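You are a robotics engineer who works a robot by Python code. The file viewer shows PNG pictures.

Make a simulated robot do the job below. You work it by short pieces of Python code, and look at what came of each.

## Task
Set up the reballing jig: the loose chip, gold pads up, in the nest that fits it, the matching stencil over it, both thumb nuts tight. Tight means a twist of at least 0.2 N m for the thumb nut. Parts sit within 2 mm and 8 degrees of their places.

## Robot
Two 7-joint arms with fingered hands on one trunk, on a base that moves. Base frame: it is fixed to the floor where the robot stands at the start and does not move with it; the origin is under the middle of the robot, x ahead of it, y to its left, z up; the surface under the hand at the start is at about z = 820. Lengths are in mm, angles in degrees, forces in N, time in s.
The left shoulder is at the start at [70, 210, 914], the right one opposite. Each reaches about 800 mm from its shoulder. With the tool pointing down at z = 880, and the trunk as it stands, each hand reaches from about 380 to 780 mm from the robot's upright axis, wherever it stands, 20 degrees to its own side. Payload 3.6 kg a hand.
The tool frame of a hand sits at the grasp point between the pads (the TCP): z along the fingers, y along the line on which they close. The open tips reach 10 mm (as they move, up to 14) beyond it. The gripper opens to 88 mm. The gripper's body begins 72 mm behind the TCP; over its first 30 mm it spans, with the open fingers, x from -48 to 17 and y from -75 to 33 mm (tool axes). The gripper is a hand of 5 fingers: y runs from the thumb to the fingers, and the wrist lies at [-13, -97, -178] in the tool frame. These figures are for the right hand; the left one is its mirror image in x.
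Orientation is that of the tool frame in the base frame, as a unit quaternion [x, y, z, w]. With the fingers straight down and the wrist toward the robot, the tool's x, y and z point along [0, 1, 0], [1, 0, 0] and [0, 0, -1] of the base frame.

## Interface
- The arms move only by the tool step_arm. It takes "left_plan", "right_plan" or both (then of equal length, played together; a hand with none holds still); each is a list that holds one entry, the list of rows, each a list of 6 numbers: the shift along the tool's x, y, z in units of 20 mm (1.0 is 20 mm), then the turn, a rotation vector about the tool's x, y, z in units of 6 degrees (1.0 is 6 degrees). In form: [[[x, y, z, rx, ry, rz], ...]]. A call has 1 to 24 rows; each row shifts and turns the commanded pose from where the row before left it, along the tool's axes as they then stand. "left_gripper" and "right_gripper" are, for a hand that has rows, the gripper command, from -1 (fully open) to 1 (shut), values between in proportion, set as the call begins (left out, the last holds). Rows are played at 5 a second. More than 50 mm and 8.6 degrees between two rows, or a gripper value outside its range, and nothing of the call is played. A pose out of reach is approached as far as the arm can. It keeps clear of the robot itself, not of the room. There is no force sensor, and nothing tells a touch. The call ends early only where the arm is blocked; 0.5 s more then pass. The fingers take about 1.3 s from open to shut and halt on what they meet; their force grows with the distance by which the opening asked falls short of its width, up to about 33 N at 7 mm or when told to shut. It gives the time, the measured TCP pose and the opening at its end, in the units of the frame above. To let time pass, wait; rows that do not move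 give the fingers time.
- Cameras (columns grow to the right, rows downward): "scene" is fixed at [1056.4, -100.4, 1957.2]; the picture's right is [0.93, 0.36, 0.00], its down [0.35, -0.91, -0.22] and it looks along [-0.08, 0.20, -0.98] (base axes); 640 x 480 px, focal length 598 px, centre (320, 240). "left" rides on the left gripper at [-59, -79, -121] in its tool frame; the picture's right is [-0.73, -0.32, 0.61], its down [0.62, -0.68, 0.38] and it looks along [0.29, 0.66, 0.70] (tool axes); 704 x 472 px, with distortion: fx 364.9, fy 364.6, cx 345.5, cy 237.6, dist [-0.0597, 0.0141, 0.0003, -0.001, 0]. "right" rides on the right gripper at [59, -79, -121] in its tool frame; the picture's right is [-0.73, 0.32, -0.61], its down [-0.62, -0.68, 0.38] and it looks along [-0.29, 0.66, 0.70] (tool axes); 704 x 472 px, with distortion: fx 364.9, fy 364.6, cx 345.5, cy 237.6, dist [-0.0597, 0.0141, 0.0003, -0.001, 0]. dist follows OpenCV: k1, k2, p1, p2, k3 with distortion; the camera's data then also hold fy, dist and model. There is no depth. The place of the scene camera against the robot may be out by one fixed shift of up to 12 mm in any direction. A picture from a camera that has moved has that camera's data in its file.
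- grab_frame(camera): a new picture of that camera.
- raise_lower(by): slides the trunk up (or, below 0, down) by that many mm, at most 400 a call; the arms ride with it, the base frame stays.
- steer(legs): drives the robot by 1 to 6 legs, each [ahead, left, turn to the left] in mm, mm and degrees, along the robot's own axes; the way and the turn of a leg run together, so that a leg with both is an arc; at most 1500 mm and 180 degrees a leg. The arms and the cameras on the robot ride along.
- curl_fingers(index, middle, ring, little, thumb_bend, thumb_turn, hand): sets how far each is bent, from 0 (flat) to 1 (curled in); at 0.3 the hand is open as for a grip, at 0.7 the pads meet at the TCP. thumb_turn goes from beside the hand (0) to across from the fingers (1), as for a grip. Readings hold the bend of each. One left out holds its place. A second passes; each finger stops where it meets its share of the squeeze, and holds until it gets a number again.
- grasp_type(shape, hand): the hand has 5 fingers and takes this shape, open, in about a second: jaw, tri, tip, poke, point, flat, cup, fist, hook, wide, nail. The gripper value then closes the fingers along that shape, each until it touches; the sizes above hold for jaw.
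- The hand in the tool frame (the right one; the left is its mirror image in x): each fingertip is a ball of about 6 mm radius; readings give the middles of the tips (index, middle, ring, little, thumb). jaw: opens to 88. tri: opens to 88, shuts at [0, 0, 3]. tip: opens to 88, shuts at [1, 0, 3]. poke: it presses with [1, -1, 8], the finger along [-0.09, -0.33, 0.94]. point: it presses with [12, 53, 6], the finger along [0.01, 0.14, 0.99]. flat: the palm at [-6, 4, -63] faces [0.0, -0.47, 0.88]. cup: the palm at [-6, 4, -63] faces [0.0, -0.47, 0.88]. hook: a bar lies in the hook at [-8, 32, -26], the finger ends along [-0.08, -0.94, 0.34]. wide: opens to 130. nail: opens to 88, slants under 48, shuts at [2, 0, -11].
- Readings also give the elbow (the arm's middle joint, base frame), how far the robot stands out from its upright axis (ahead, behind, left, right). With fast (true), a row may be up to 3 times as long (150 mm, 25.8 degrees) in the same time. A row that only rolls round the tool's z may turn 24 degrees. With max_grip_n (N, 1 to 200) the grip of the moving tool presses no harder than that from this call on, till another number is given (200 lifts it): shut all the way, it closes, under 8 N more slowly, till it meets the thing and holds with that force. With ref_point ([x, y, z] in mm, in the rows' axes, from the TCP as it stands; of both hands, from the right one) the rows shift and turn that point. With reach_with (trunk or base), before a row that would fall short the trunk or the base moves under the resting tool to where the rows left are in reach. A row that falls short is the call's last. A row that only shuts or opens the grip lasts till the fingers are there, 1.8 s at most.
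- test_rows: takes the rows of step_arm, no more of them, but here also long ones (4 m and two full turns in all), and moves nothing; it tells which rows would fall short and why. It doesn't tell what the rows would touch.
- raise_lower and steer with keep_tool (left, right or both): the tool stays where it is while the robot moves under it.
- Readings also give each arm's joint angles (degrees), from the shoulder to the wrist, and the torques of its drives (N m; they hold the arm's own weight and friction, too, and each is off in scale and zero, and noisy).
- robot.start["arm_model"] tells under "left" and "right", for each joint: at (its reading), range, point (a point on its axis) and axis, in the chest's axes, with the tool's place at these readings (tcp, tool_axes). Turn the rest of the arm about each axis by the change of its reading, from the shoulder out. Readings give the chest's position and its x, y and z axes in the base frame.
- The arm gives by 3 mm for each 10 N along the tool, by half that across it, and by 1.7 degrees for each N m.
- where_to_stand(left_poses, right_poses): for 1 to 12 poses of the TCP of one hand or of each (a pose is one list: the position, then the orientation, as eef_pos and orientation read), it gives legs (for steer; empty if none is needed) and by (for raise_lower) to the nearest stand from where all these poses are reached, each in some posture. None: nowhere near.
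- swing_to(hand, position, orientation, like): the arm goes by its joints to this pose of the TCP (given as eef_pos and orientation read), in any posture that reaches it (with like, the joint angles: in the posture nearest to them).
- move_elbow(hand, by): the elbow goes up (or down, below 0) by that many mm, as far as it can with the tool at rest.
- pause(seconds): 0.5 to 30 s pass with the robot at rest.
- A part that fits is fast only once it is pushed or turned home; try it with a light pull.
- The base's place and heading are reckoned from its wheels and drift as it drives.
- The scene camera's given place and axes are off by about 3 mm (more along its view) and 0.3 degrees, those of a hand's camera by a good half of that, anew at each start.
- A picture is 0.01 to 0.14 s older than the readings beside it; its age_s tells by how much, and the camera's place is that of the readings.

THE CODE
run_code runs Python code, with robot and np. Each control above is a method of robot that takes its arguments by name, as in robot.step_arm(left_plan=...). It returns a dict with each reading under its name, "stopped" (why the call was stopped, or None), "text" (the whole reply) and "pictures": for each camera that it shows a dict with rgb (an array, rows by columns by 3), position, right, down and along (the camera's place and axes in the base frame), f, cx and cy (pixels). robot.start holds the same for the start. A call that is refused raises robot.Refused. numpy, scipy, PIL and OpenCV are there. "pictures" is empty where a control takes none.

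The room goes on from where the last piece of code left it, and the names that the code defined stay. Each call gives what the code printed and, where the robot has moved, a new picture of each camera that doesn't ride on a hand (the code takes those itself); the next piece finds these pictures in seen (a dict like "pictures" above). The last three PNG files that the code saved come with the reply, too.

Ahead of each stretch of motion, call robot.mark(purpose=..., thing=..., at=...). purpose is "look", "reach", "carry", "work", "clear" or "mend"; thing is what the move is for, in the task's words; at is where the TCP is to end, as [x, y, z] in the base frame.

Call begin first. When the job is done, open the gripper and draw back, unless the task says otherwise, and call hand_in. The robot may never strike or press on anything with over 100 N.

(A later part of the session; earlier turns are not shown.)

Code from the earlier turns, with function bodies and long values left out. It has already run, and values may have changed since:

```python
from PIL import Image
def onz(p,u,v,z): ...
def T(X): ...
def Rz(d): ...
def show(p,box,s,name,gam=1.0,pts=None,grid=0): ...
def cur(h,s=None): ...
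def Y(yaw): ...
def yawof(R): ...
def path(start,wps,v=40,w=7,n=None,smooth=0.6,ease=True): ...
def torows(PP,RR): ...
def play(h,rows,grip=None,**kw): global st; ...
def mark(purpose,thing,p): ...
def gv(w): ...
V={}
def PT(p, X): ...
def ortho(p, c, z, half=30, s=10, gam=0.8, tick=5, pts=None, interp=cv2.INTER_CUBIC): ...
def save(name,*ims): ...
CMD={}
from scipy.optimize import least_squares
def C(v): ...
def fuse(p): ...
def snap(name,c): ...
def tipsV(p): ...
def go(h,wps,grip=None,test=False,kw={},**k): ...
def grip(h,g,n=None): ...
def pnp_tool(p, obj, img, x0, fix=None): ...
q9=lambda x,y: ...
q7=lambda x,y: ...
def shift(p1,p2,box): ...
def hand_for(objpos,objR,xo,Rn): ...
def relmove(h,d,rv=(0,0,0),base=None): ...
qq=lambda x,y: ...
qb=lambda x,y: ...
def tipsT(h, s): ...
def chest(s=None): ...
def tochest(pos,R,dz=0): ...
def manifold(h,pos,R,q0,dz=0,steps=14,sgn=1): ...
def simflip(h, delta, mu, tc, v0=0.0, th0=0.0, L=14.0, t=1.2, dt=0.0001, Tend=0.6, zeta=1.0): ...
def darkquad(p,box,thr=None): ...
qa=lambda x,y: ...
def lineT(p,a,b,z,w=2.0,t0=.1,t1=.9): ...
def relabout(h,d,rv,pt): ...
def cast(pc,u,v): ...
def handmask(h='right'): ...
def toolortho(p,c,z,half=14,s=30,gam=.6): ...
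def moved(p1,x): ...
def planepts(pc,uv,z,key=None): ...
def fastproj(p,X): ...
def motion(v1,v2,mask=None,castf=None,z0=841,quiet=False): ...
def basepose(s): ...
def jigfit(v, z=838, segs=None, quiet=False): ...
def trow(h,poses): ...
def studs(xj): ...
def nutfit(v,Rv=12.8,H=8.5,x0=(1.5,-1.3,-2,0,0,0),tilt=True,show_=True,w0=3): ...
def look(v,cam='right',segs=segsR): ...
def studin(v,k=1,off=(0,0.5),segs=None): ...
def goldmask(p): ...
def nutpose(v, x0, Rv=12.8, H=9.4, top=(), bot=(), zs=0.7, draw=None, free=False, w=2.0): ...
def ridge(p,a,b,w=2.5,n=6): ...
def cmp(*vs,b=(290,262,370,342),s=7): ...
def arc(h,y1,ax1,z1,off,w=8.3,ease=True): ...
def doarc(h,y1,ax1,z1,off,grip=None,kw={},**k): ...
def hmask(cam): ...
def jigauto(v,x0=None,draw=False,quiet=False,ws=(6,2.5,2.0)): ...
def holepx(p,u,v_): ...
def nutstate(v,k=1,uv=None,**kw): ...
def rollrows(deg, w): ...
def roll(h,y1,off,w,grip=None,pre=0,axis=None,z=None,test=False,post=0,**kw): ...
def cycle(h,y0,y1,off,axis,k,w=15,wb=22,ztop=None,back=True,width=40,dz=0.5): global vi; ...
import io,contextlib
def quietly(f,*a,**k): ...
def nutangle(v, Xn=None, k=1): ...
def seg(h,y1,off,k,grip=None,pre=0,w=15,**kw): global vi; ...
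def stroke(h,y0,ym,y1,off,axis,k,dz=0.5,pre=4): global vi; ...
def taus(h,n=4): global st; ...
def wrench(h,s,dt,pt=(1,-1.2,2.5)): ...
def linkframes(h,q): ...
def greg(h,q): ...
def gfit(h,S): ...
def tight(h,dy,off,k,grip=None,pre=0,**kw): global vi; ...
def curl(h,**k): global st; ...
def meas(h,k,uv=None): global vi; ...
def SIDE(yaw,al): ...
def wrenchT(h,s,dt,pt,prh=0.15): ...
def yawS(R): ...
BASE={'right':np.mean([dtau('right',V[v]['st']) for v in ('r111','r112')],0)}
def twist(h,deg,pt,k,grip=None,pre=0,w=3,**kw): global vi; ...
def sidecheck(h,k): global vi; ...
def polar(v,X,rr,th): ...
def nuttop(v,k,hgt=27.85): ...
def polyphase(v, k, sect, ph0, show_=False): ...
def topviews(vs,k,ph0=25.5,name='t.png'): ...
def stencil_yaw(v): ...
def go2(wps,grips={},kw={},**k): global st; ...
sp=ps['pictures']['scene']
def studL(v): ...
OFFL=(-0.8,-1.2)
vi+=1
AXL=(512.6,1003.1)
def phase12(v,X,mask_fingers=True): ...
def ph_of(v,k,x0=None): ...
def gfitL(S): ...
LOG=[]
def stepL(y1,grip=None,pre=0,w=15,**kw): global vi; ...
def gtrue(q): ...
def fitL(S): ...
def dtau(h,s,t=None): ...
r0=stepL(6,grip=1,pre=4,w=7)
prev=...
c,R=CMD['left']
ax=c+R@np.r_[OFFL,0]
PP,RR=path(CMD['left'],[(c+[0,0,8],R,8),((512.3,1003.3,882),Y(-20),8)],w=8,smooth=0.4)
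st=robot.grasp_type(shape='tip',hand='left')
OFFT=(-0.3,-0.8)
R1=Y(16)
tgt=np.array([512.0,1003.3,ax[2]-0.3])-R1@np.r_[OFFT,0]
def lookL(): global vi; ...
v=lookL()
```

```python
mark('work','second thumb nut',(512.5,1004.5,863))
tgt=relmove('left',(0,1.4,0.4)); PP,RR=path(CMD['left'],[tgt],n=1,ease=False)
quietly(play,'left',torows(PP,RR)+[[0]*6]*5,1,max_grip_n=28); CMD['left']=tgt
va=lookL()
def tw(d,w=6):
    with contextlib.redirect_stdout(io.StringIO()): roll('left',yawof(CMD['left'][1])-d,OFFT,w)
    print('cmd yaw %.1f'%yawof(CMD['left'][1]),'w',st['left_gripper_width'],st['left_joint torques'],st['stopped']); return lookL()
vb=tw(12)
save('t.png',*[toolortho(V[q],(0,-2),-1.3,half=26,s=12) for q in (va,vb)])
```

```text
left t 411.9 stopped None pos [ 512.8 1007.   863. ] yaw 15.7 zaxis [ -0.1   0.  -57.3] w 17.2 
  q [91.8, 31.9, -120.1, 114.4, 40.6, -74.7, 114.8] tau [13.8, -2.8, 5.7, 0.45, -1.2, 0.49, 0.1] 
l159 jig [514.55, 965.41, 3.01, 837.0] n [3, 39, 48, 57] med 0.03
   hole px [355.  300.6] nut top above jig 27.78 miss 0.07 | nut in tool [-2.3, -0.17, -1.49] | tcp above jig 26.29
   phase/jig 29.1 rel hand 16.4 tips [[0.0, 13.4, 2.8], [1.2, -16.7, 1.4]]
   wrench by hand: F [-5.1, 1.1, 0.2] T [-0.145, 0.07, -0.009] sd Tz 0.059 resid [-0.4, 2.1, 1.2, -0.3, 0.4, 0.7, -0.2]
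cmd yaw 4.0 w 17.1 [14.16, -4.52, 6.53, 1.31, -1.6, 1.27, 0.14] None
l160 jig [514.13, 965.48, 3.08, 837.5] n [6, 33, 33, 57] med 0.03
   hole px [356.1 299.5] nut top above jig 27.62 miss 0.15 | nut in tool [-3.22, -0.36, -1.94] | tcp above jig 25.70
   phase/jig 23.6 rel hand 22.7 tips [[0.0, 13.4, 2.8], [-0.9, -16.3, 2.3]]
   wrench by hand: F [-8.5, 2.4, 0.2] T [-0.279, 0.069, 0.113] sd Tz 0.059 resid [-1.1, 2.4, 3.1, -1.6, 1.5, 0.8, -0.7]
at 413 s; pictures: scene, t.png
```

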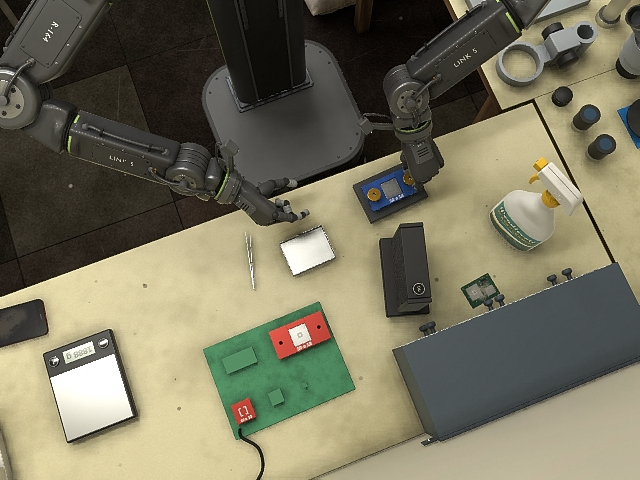

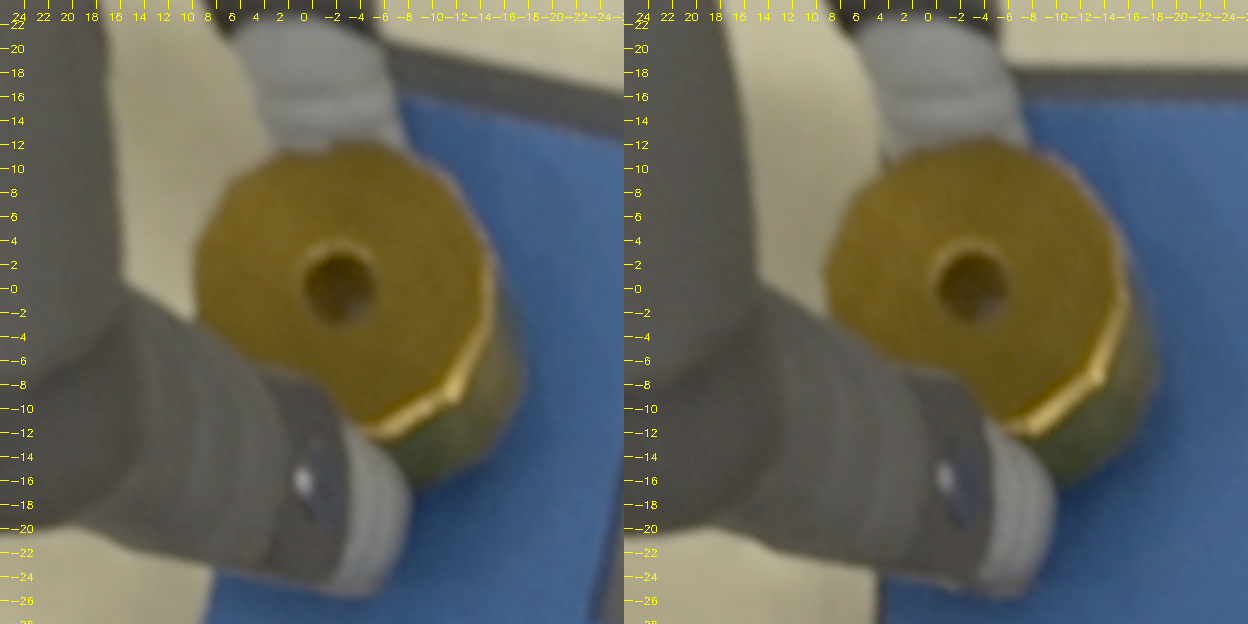

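```python
NL=np.array([512.5,1004.0,860.5])
for yw in (18,-12):
    ps_=[(NL+[0,0,8*(1-t)],SIDE(4+(yw-4)*t,-60*t)) for t in (.25,.5,.75,1)]+[(NL,SIDE(yw-d,-60)) for d in (10,20,30,40)]
    print(yw,trow('left',ps_).split('\n')[0][:260])
for k_ in ('l125','l130','l132','l146','l158','r111','r114','r118','r121'):
    s=V[k_]['st']; h='left' if k_[0]=='l' else 'right'; print(k_,T(s[h+'_elbow']).round(0))
save('o.png',ortho(C('r83'),(330,1330),830,half=260,s=1.6,gam=.7,tick=50),ortho(sp,(330,1330),830,half=260,s=1.6,gam=.7,tick=50))
Image.fromarray(V['r89']['rgb']).save('r.png')
```

```text
18 every row is in reach
-12 every row is in reach
l125 [ 382. 1161. 1255.]
l130 [ 329. 1297. 1176.]
l132 [ 338. 1282. 1152.]
l146 [ 339. 1282. 1153.]
l158 [ 363. 1244. 1180.]
r111 [ 299.  514. 1042.]
r114 [225. 541. 949.]
r118 [185. 610. 900.]
r121 [176. 646. 892.]
at 413 s; pictures: scene, o.png, r.png
```

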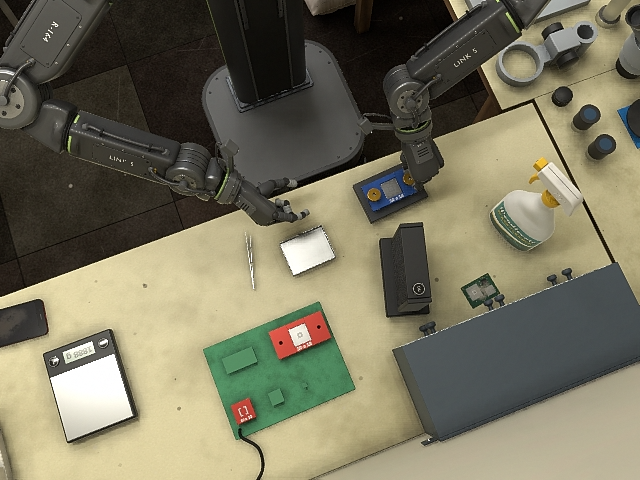

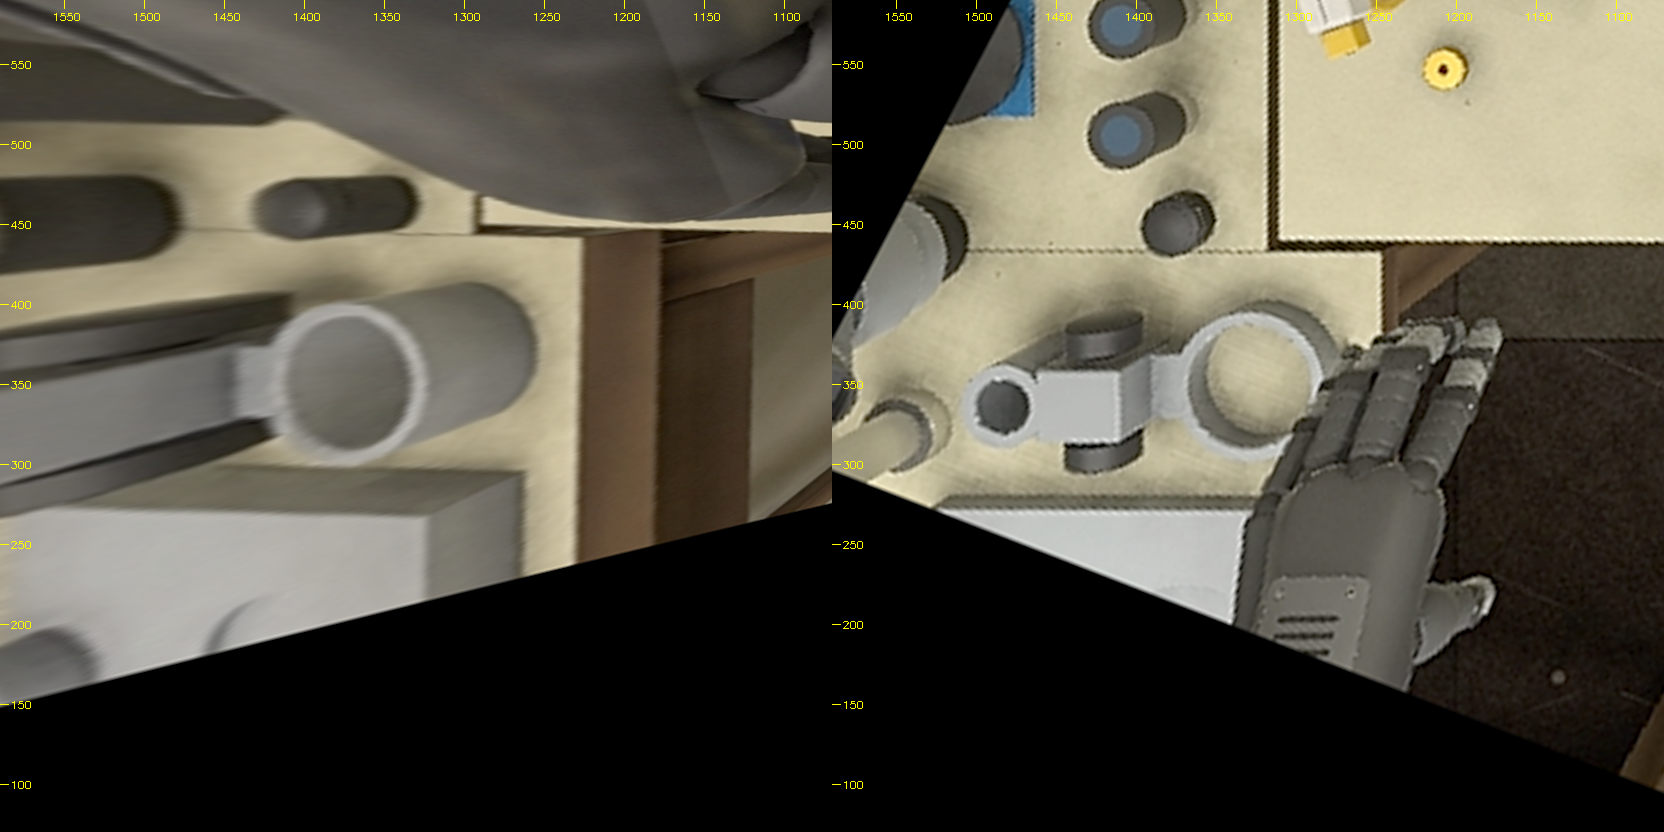

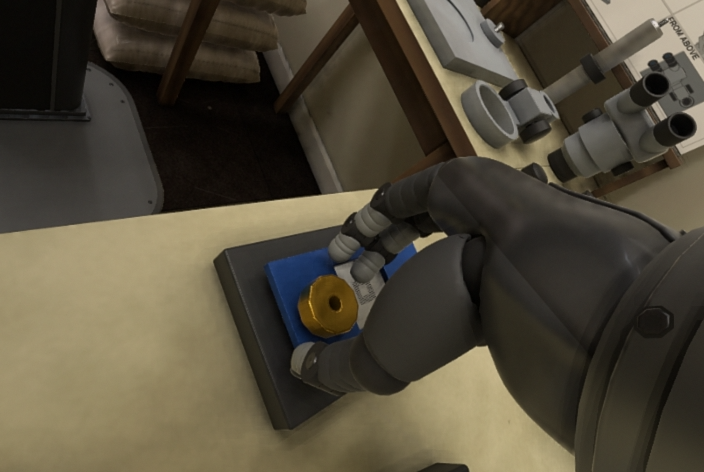

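```python
mark('reach','second thumb nut',(512,1006,861))
c,R=CMD['left']; R1=SIDE(18,-60); BP=np.array([0,-0.4,2.8]); NL=np.array([512.6,1003.4,859.6])
wp=[(NL+[0,0,8]-SIDE(10,-25)@BP,SIDE(10,-25),6),(NL+[0,0,7]-SIDE(20,-52)@BP,SIDE(20,-52),6),(NL+[0,0,2]-R1@BP,R1,4)]
PP,RR=path(CMD['left'],wp,w=7,smooth=0.4)
play('left',[[0]*6]*2+torows(PP,RR),gv(42)); CMD['left']=(PP[-1],RR[-1]); print('err',cur('left')[0]-PP[-1])
v=sidecheck('left',0); r=nutstate(v,k=0,draw=True); print(phase12(v,r[1]))
Image.fromarray(V[v]['rgb']).save('l.png')
```

```text
left t 417.9 stopped None pos [ 511.6 1006.1  864.8] yaw 17.4 zaxis [ 14.7 -47.3 -28.7] w 42.0 
  q [46.2, 58.9, -86.8, 114.2, -24.9, -27.9, 161.1] tau [9.36, 5.04, 3.94, 2.84, -0.34, -0.09, -0.08] 
  tips [[-0.5, 25.8, 3.2], [7.6, -3.2, -39.7], [20.6, -6.2, -47.1], [29.0, -5.9, -52.2], [0.5, -28.1, 2.2]] elbow [ 221.3 1351.4 1064.6]
err [-0.6  0.2  1.8]
l161 jig [514.27, 966.06, 3.19, 838.04] n [3, 6, 56] med 0.10
   hole px [357.8 301.3] nut top above jig 28.24 miss 0.35 | nut in tool [-2.24, 0.33, 0.94] | tcp above jig 26.78
   nut phase table 27.0  rel hand 9.6  (contrast 0.141)
   phase rel jig 23.8 yaw rel jig 14.16 (cmd 18.0) | tips middle rel nut top: ahead 0.49  along y -0.73  up -2.87
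l161 jig [514.27, 966.06, 3.19, 838.04] n [3, 6, 56] med 0.10
   hole px [357.8 301.3] nut top above jig 28.24 miss 0.35 | nut in tool [-2.24, 0.33, 0.94] | tcp above jig 26.78
(np.float64(28.386662444815656), np.float64(0.24398068053258043), np.int64(360))
at 418 s; pictures: scene, r.png, l.png
```

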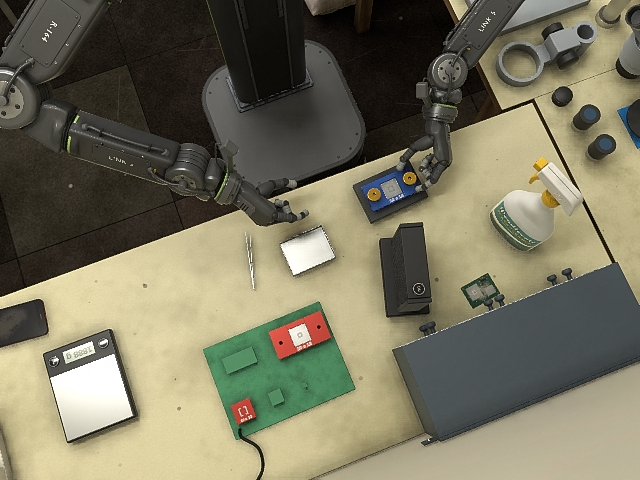

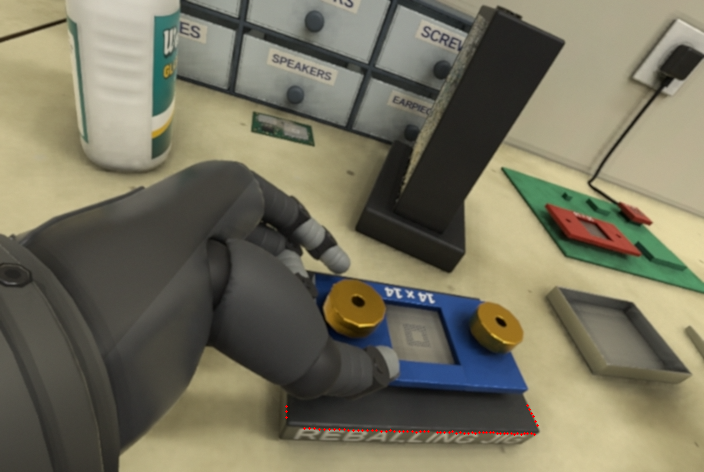

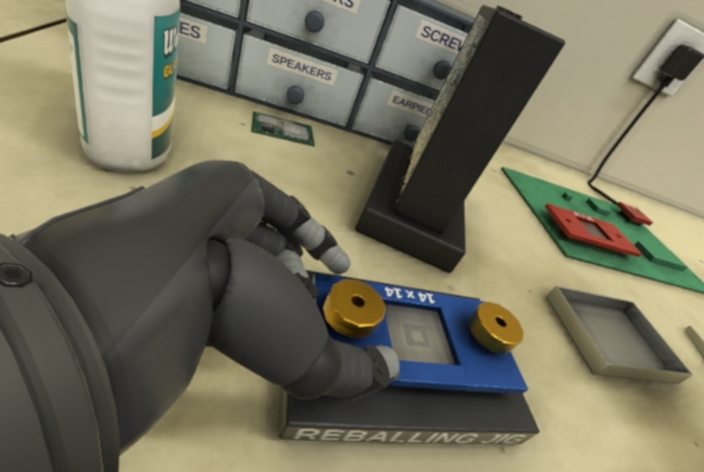

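```python
NZ={'left':865.3,'right':866.5}; NP={'left':[np.array([512.4,1004.3]),np.array([516.5,928.3])],'right':[np.array([510.0,1005.0]),np.array([514.1,929.0])]}
def twonuts(v,k,quiet=False):
    p=V[v]; h=p['cam']; pc=C(p); pp,R=p['tcp']
    H=[holepx(p,*PT(pc,[np.r_[s,NZ[h]]])[0]) for s in NP[h]]
    f=lambda z:[T(onz(pc,*q,z)) for q in H]
    z=least_squares(lambda z:[np.linalg.norm(f(z[0])[0]-f(z[0])[1])-76.1],[NZ[h]]).x[0]; X=f(z); d=X[0]-X[1]; jy=np.degrees(np.arctan2(-d[0],d[1]))
    ph=[(phase12(v,x_)[0]-jy)%30 for x_ in X]
    hd=R[:,2]*[1,1,0]; hd/=np.linalg.norm(hd); mid=pp+R@np.array([0,-0.4,2.8])-X[k]
    if not quiet: print(v,'nuts',X[0].round(1),X[1].round(1),'jig yaw %.2f'%jy,'phases/jig L %.1f R %.1f'%tuple(ph),'| yaw %.2f (cmd %.1f) rel %.1f'%(yawS(R),yawS(CMD[h][1]),(ph[k]+jy-yawS(R))%30),'| ahead %.2f y %.2f up %.2f'%(mid@hd,mid@R[:,1],mid[2]))
    return X,jy,ph,(mid@hd,mid@R[:,1],mid[2])
X,jy,ph,m=twonuts(v,0)
c,R=CMD['left']; hd=R[:,2]*[1,1,0]; hd/=np.linalg.norm(hd)
quietly(go,'left',[(c+(-0.2-m[0])*hd*0.8+(0-m[1])*0.7*R[:,1]+[0,0,-4.7-m[2]],R)],v=2)
v='l%d'%vi; vi+=1; snap(v,'left'); X,jy,ph,m=twonuts(v,0)
show(V[v],(281,220,421,400),5,'t.png',0.7);
```

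```text
l161 nuts [ 513.2 1003.3  865.2] [517.3 927.3 865.2] jig yaw 3.08 phases/jig L 25.4 R 12.6 | yaw 17.35 (cmd 18.0) rel 11.1 | ahead -0.27 y -1.55 up -1.76
left t 419.1 stopped None pos [ 513.5 1005.9  861.4] yaw 17.4 zaxis [ 14.8 -47.3 -28.8] w 42.0 
  q [42.2, 58.4, -81.8, 113.7, -22.3, -26.8, 156.7] tau [8.59, 5.23, 4.46, 2.52, -0.52, 0.1, -0.04] 
  cmd [ 513.3 1006.1  860.1] err [ 0.2 -0.2  1.3]
l162 nuts [ 513.  1003.3  864.8] [517.2 927.3 864.8] jig yaw 3.12 phases/jig L 25.0 R 11.7 | yaw 17.40 (cmd 18.0) rel 10.7 | ahead 0.12 y -0.15 up -4.36
at 419 s; pictures: scene, t.png
```

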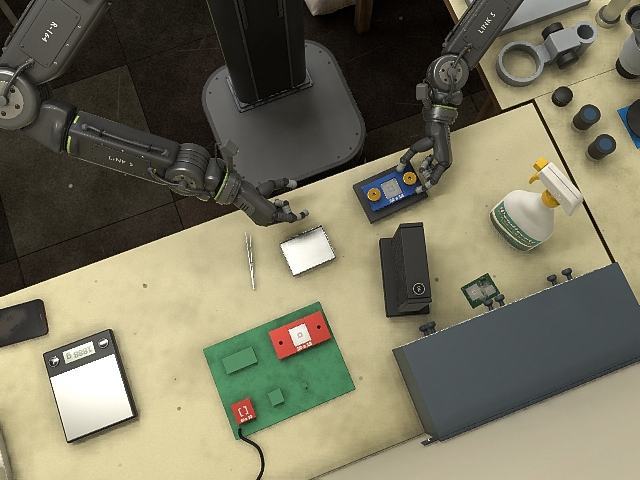

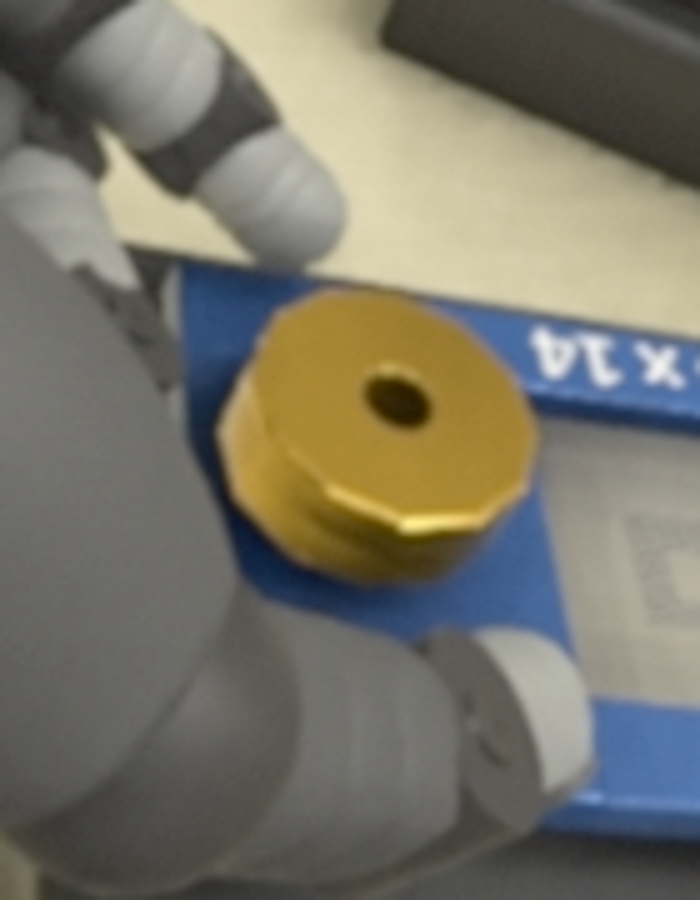

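```python
mark('work','second thumb nut',(513,1006,861))
NP['left']=[X[0][:2],X[1][:2]]; NZ['left']=865.0
BASE['left']=np.mean([dtau('left',V[q]['st']) for q in ('l161','l162')],0)
def twist2(h,k,deg,grip=None,pre=0,w=4,pt=(0,-0.4,2.8),**kw):
    global vi
    c,R=CMD[h]; pt=np.array(pt,float); ax=R.T@np.array([0,0,-1.]); n=max(1,int(np.ceil(abs(deg)/w)))
    rows=[[0.]*6]*pre+[[0,0,0]+(ax*deg/n/6).tolist()]*n
    with contextlib.redirect_stdout(io.StringIO()): play(h,rows,grip,ref_point=pt.tolist(),**kw)
    R1=Rz(-deg)@R; CMD[h]=(c+R@pt-R1@pt,R1)
    print('t',st['time'],st['stopped'],'w',st[h+'_gripper_width'],'tips',[st[h+'_fingertips'][i] for i in (0,4)],'err',(cur(h)[0]-CMD[h][0]).round(1),'elbow',T(st[h+'_elbow']).round(0))
    v='%s%d'%(h[0],vi); vi+=1; snap(v,h); r=twonuts(v,k); wrenchT(h,st,dtau(h,st)-BASE[h],pt); return v,r
v,r=twist2('left',0,14,grip=1,pre=5,max_grip_n=33)
BS=(281,220,421,400)
save('t.png',*[show(V[q],BS,5,None,0.7) for q in ('l162',v)])
```

```text
t 422.4 None w 17.4 tips [[-1.3, 12.6, 2.2], [-1.9, -14.2, 0.8]] err [-0.5 -3.   0.8] elbow [ 225. 1355. 1058.]
l163 nuts [ 513.8 1005.   864. ] [516.5 928.9 864. ] jig yaw 2.09 phases/jig L 18.2 R 11.2 | yaw 3.68 (cmd 4.0) rel 16.6 | ahead 5.42 y -1.20 up -4.87
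   by hand (bench axes): F [-3.6, 12.1, 5.3] T [0.03, 0.15] clockwise twist 0.076 +- 0.154 resid [-2.2, -0.2, 1.5, -0.2, -3.0, 0.0, 1.5]
at 422 s; pictures: scene, t.png
```

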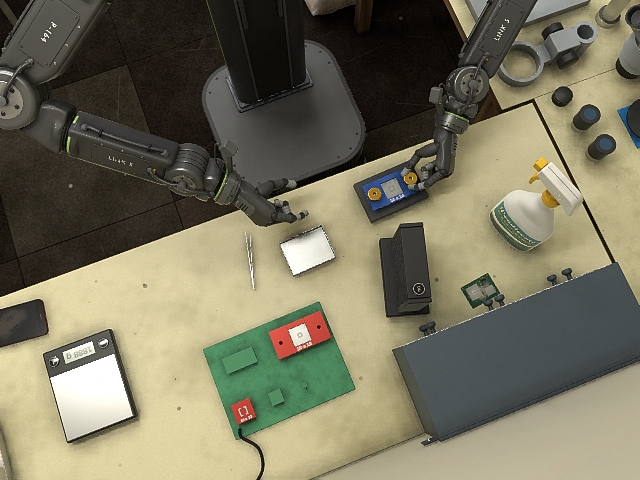

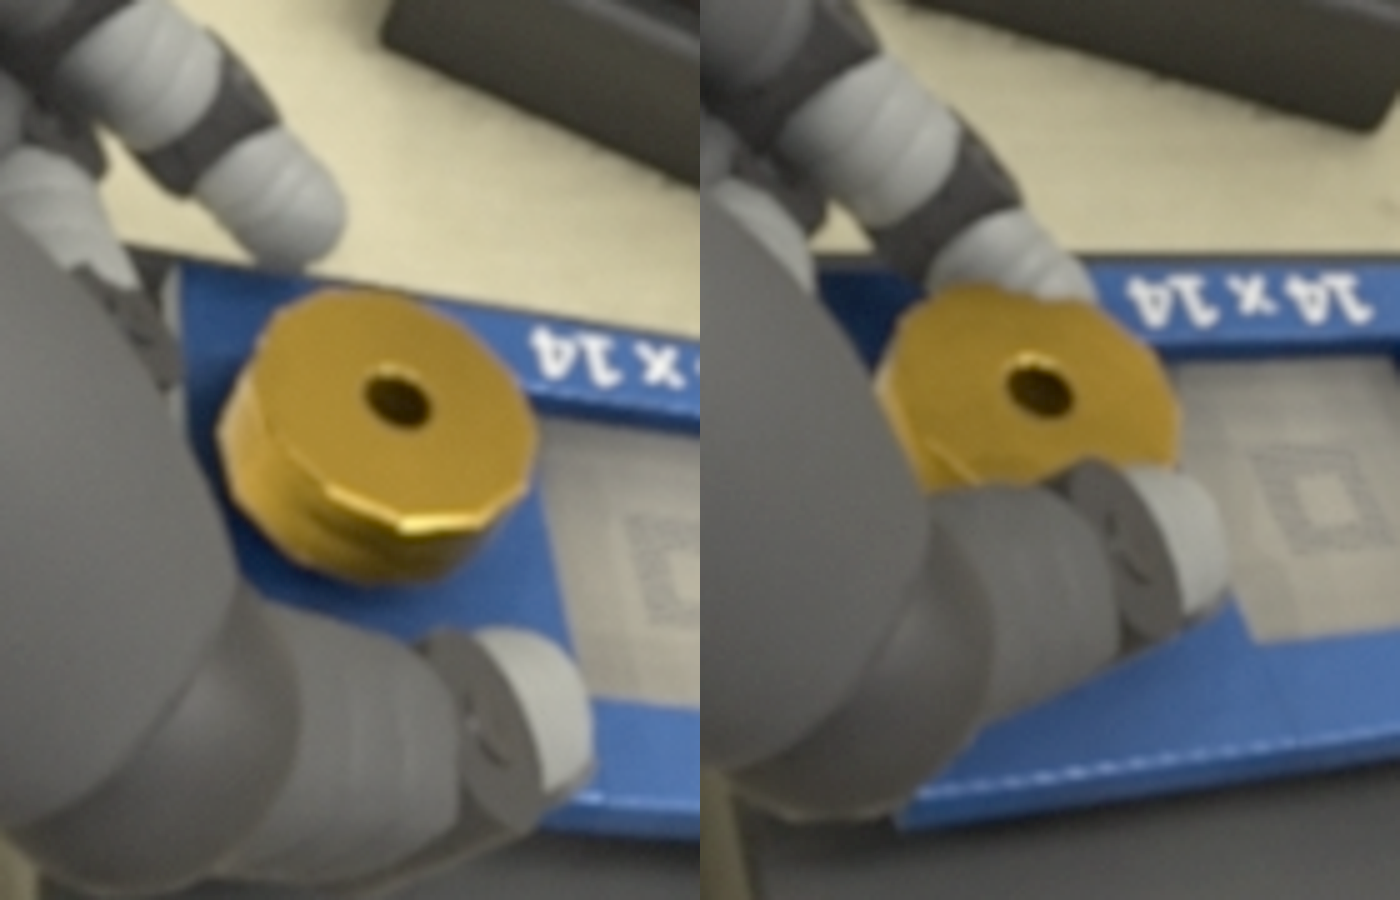

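```python
mark('reach','both thumb nuts',(514,928,863))
X=r[0]; NP['left']=[X[0][:2],X[1][:2]]; NP['right']=[X[0][:2]+[-2.5,1.1],X[1][:2]+[-2.5,1.1]]
c,R=CMD['left']; ctr=c+R@BP; RL=SIDE(14,-60); ctrL=ctr+np.array([0.7,1.9,0.3])
RR_=SIDE(10,60); ctrR=np.r_[NP['right'][1]+[0.4,1.0],863.4]
wl=[(ctrL-RL@BP,RL,1)]; wr=[(ctrR+[-3,-45,22]-RR_@BP,SIDE(6,60),25),(ctrR+[0,-8,6]-RR_@BP,RR_,14),(ctrR+[0,0,1]-RR_@BP,RR_,5)]
n=len(path(CMD['right'],wr,smooth=0.4)[0])-1; PR=path(CMD['right'],wr,n=n,smooth=0.4); PL=path(CMD['left'],wl,n=n-3)
rowsL=[[0]*6]*3+torows(*PL); rowsR=torows(*PR); print(n,robot.test_rows(left_plan=[rowsL],right_plan=[rowsR])['text'].split('\n')[0])
st=robot.step_arm(left_plan=[rowsL],right_plan=[rowsR],left_gripper=gv(42),right_gripper=gv(44))
CMD['left']=(PL[0][-1],PL[1][-1]); CMD['right']=(PR[0][-1],PR[1][-1]); print(st['time'],st['stopped'],cur('left')[0]-CMD['left'][0],cur('right')[0]-CMD['right'][0])
vl='l%d'%vi; vr='r%d'%vi; vi+=1; snap(vl,'left'); snap(vr,'right')
rl=twonuts(vl,0); rr=twonuts(vr,1)
Image.fromarray(np.hstack([V[vl]['rgb'],V[vr]['rgb']])).save('t.png')
```

```text
11 every row is in reach
424.9 None [0.5 0.  1.7] [ 1.6  0.9 -1.1]
l164 nuts [ 513.7 1004.7  864.6] [516.4 928.6 864.6] jig yaw 2.06 phases/jig L 21.3 R 12.4 | yaw 13.66 (cmd 14.0) rel 9.7 | ahead -0.21 y 0.16 up -3.68
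r164 nuts [ 512.7 1005.6  865.5] [515.3 929.5 865.5] jig yaw 1.99 phases/jig L 20.6 R 10.2 | yaw 9.98 (cmd 10.0) rel 2.2 | ahead 1.84 y 1.00 up -1.72
at 425 s; pictures: scene, t.png
```

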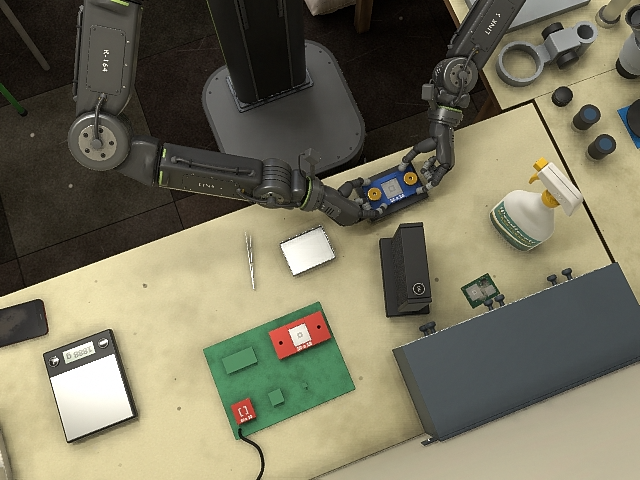

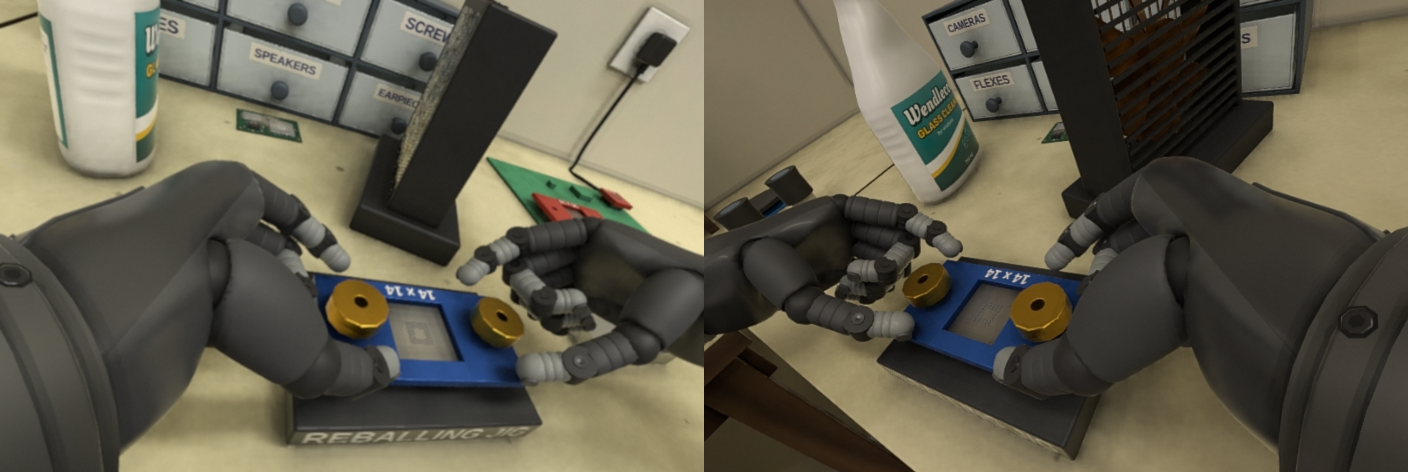

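```python
import inspect
snap('l165','left'); snap('r165','right'); vi=166
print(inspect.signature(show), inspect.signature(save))
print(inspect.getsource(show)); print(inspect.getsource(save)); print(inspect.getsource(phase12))
twonuts('l165',0); twonuts('r165',1)
from PIL import Image
Image.fromarray(np.hstack([V['l165']['rgb'],V['r165']['rgb']])).save('both.png')
sc=robot.grab_frame(camera='scene')['pictures']['scene']
Image.fromarray(sc['rgb']).resize((1280,960),Image.LANCZOS).save('scene.png')
```

```text
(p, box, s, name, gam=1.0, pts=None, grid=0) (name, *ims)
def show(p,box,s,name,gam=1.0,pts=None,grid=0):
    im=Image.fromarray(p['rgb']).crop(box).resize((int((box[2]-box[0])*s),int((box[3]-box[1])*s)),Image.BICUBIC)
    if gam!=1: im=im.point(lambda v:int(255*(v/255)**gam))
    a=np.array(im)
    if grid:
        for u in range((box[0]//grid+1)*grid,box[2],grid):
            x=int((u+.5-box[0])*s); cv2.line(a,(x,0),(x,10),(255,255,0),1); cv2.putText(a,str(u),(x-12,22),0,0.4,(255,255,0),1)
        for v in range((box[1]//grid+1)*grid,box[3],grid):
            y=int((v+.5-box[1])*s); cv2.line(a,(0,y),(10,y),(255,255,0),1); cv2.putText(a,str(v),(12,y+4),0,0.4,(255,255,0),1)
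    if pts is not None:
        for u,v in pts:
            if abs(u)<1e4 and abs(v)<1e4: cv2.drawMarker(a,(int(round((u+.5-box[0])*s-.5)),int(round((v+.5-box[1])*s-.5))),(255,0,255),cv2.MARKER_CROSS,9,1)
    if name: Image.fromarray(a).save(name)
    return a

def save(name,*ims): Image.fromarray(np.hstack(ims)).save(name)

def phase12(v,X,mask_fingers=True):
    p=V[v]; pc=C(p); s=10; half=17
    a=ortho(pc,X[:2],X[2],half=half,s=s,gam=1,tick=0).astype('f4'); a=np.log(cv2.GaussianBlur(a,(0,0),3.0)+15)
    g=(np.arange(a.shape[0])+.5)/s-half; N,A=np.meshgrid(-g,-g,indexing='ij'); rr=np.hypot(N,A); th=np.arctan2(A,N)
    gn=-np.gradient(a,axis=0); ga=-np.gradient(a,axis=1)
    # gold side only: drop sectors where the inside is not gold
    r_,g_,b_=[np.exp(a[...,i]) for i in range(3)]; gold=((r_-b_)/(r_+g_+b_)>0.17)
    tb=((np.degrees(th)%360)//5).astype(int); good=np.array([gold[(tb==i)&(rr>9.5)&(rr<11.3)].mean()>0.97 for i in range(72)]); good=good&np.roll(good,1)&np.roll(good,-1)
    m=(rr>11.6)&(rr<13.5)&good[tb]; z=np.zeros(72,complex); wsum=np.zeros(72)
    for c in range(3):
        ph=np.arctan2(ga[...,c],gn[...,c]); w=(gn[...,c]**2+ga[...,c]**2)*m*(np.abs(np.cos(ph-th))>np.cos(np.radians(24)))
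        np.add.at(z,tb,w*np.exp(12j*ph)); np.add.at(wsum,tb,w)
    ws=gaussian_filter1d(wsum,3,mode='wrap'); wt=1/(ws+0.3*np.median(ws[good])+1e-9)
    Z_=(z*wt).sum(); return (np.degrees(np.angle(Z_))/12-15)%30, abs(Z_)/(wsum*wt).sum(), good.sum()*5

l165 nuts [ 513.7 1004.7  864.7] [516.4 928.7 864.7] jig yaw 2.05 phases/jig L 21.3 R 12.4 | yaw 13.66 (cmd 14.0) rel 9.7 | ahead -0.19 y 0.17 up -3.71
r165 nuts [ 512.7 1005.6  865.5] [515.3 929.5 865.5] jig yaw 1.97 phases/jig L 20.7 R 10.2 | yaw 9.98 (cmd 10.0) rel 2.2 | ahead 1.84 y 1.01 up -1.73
at 425 s; pictures: both.png, scene.png
```

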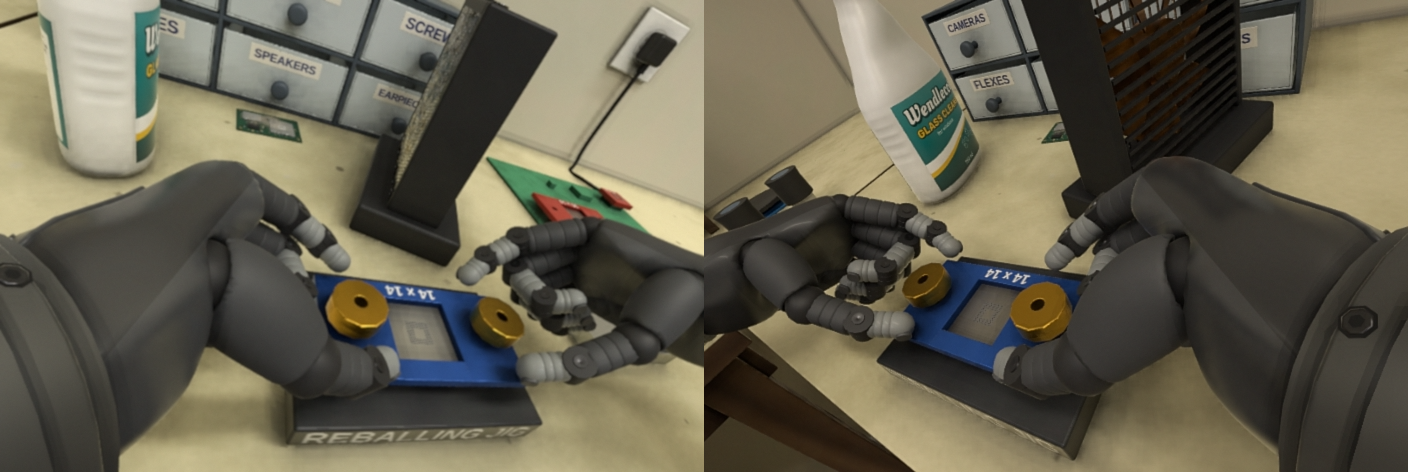

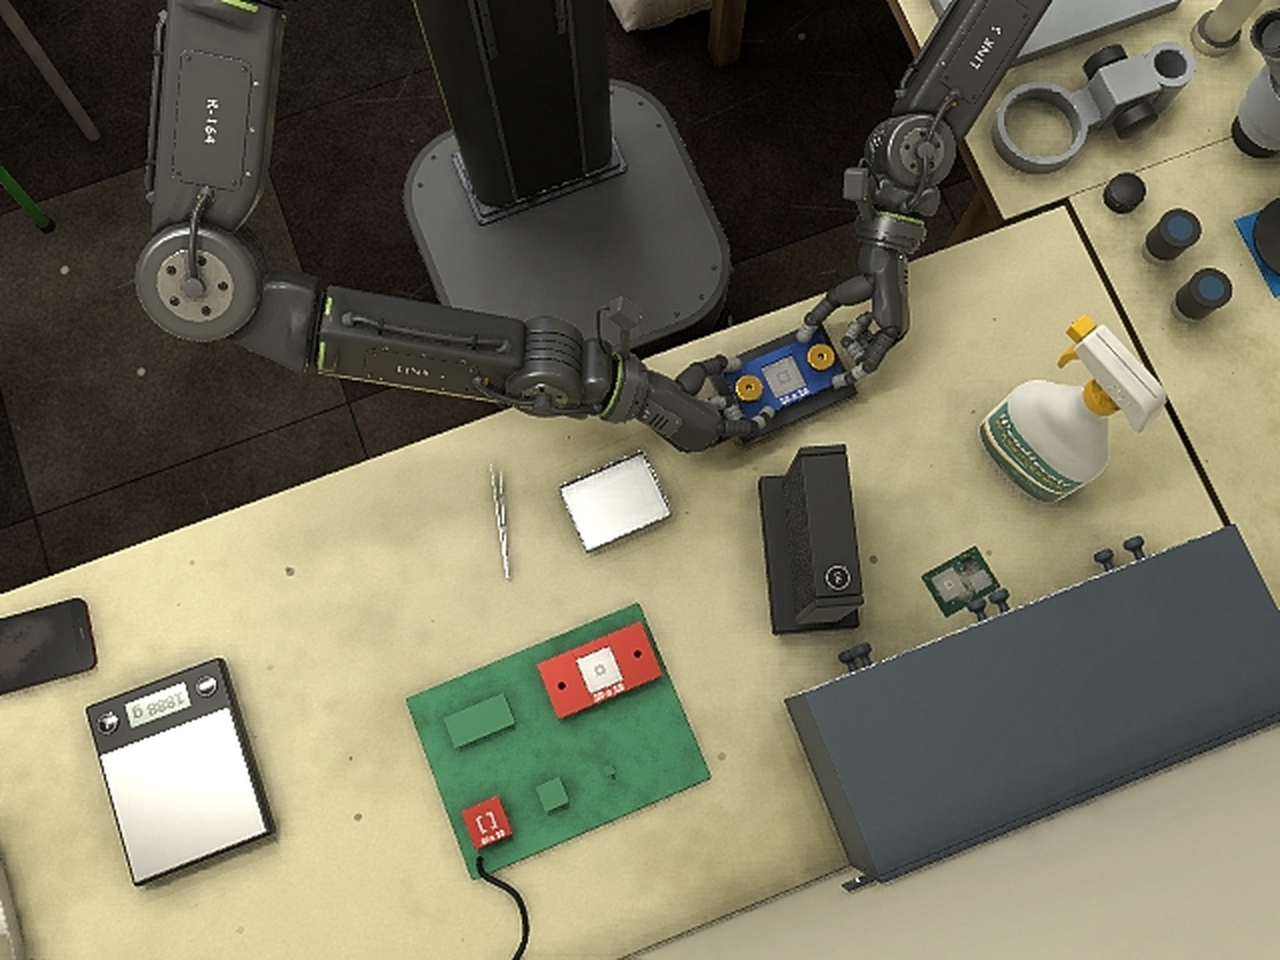

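```python
cR,RR_=CMD['right']; hd=RR_[:,2]*[1,1,0]; hd/=np.linalg.norm(hd)
tR=cR-1.5*hd-1.0*RR_[:,1]+[0,0,-2.7]
cL,RL_=CMD['left']; tL=cL+[0,0,-0.7]
mark('reach','both thumb nuts',tR)
go2({'right':[(tR,RR_)],'left':[(tL,RL_)]},kw=dict(max_grip_n=33))
snap('l166','left'); snap('r166','right'); vi=167
twonuts('l166',0); twonuts('r166',1)
print(dtau('left',st).round(2), dtau('right',st).round(2), BASE)
```

```text
right t 425.7 stopped None pos [516.2 926.3 863.3] yaw 9.9 zaxis [ -8.6  48.9 -28.6] w 43.1 
  q [52.7, 38.1, -86.1, 97.0, 38.9, -9.2, 91.1] tau [11.32, 1.5, 5.33, 2.63, -0.09, 0.76, -0.05] 
  err [ 1.7 -0.8  0.2]
left t 425.7 stopped None pos [ 513.2 1008.7  861.5] yaw 13.7 zaxis [ 11.7 -48.2 -28.7] w 42.9 
  q [37.6, 58.5, -75.1, 111.7, -16.2, -19.8, 147.6] tau [8.79, 7.01, 4.25, 2.92, -0.29, 0.12, -0.06] 
  err [-1.   0.6  1.8]
l166 nuts [ 513.5 1004.9  864.5] [516.3 928.8 864.5] jig yaw 2.06 phases/jig L 20.6 R 12.8 | yaw 13.72 (cmd 14.0) rel 8.9 | ahead -0.77 y 0.23 up -4.23
r166 nuts [ 513.1 1004.9  866.1] [515.5 928.9 866.1] jig yaw 1.82 phases/jig L 19.4 R 10.2 | yaw 9.85 (cmd 10.0) rel 2.2 | ahead -0.00 y -0.32 up -3.68
[ 0.5  1.7 -0.  -0.1  0.1 -0.   0. ] [-0.1 -0.3  0.  -0.2 -0.   0.  -0. ] {'right': array([0., 0., 0., 0., 0., 0., 0.]), 'left': array([ 0.5,  0.4,  0.1, -0.2,  0. , -0. ,  0. ])}
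at 426 s; pictures: scene
```

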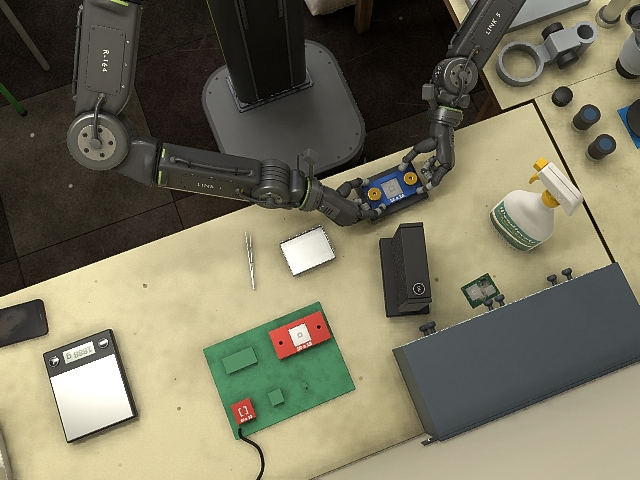

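```python
mark('work','both thumb nuts',CMD['left'][0])
z=[[[0.]*6]]
st=robot.step_arm(left_plan=z,right_plan=z,left_gripper=1.0,right_gripper=1.0,max_grip_n=33)
def both():
    global vi
    a,b='l%d'%vi,'r%d'%vi; vi+=1
    snap(a,'left'); snap(b,'right')
    for h in ('left','right'):
        print(h,'w',st[h+'_gripper_width'],'tips',[st[h+'_fingertips'][i] for i in (0,4)],'err',(cur(h)[0]-CMD[h][0]).round(1))
        wrenchT(h,st,dtau(h,st)-BASE[h],BP)
    r=(twonuts(a,0),twonuts(b,1))
    Image.fromarray(np.hstack([V[a]['rgb'][200:440,220:620],V[b]['rgb'][200:440,90:490]])).resize((1600,480),Image.BICUBIC).save('both.png')
    return r
print(st['time'],st['stopped']); _=both()
```

```text
427.7 None
left w 18.4 tips [[0.1, 14.5, 2.4], [-1.0, -15.6, 1.7]] err [-1.   0.5  2.2]
   by hand (bench axes): F [2.8, 2.1, 1.6] T [-0.04, 0.16] clockwise twist 0.425 +- 0.142 resid [-1.9, -0.3, 1.2, -0.0, -1.0, -0.1, 0.3]
right w 17.1 tips [[-0.3, 15.7, 3.6], [-1.6, -12.8, 1.5]] err [-0.8  0.2  0.1]
   by hand (bench axes): F [4.2, 0.3, 0.7] T [-0.06, 0.14] clockwise twist -0.088 +- 0.287 resid [-2.0, 0.1, 1.5, -0.0, -0.7, 0.2, 0.1]
l167 nuts [ 514.6 1004.8  864.6] [517.1 928.7 864.6] jig yaw 1.93 phases/jig L 18.3 R 12.0 | yaw 13.86 (cmd 14.0) rel 6.3 | ahead -0.60 y -0.63 up -4.19
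r167 nuts [ 512.5 1004.7  866.1] [515.1 928.6 866.1] jig yaw 1.96 phases/jig L 19.7 R 10.4 | yaw 10.04 (cmd 10.0) rel 2.3 | ahead 0.90 y -1.82 up -3.85
at 428 s; pictures: scene, both.png
```

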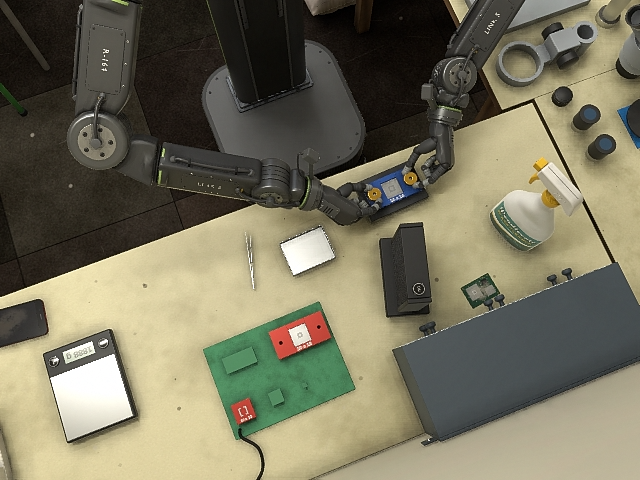

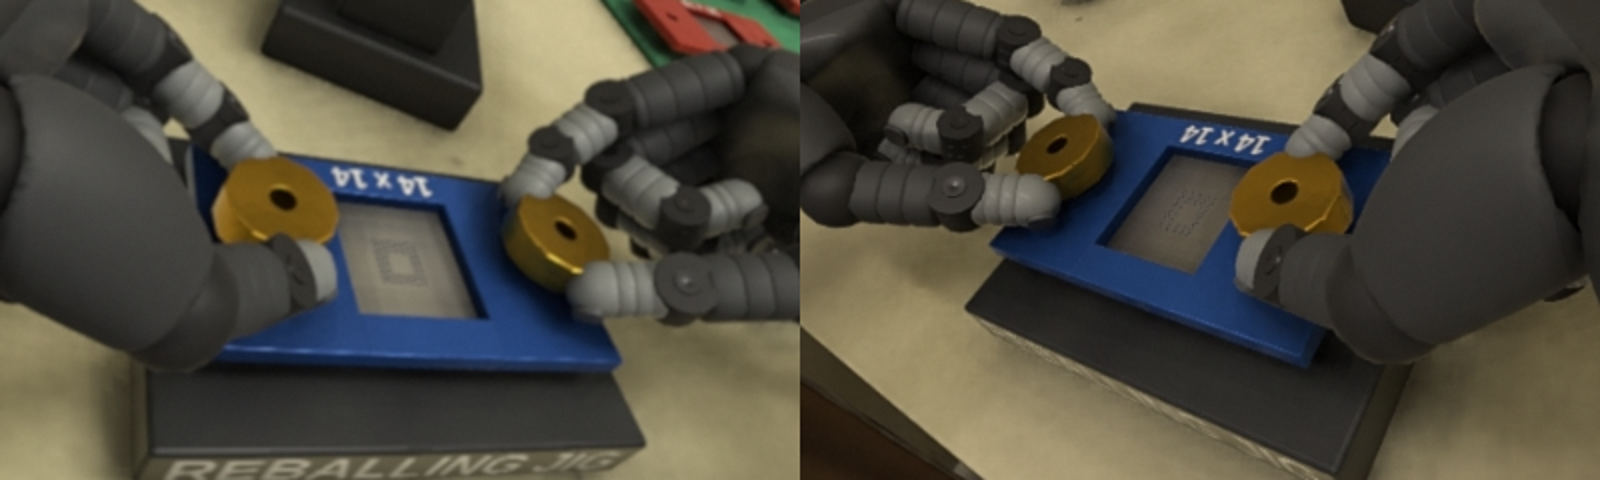

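```python
mark('work','left thumb nut',CMD['left'][0])
_=twist2('left',0,16,w=4)
_=both()
```

```text
t 429.0 None w 19.0 tips [[0.4, 14.7, 2.5], [-1.0, -15.6, 1.7]] err [0.7 0.2 0.8] elbow [ 230. 1351. 1075.]
l168 nuts [ 515.7 1004.3  864. ] [516.6 928.2 864. ] jig yaw 0.67 phases/jig L 9.9 R 11.2 | yaw -1.80 (cmd -2.0) rel 12.4 | ahead -0.70 y -1.24 up -4.06
   by hand (bench axes): F [-4.4, 4.9, 4.6] T [0.09, -0.06] clockwise twist -0.280 +- 0.172 resid [-1.6, -0.2, 1.6, -0.5, -2.4, 0.3, 1.4]
left w 19.0 tips [[0.4, 14.7, 2.5], [-1.0, -15.6, 1.7]] err [0.7 0.2 0.8]
   by hand (bench axes): F [-4.4, 4.9, 4.6] T [0.09, -0.06] clockwise twist -0.280 +- 0.172 resid [-1.6, -0.2, 1.6, -0.5, -2.4, 0.3, 1.4]
right w 17.3 tips [[-0.3, 15.7, 3.6], [0.5, -13.4, 1.6]] err [-0.2  0.3  0. ]
   by hand (bench axes): F [4.2, 0.5, -0.6] T [-0.07, 0.01] clockwise twist 0.098 +- 0.287 resid [0.4, 0.1, -0.8, -0.2, -0.5, 0.3, 0.4]
l169 nuts [ 515.7 1004.2  864. ] [516.6 928.1 864. ] jig yaw 0.66 phases/jig L 9.2 R 11.5 | yaw -1.80 (cmd -2.0) rel 11.7 | ahead -0.73 y -1.27 up -4.02
r169 nuts [ 514.6 1005.1  865.9] [515.5 929.  865.9] jig yaw 0.69 phases/jig L 5.9 R 10.6 | yaw 10.03 (cmd 10.0) rel 1.2 | ahead 0.63 y -1.84 up -3.77
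at 429 s; pictures: scene, both.png
```

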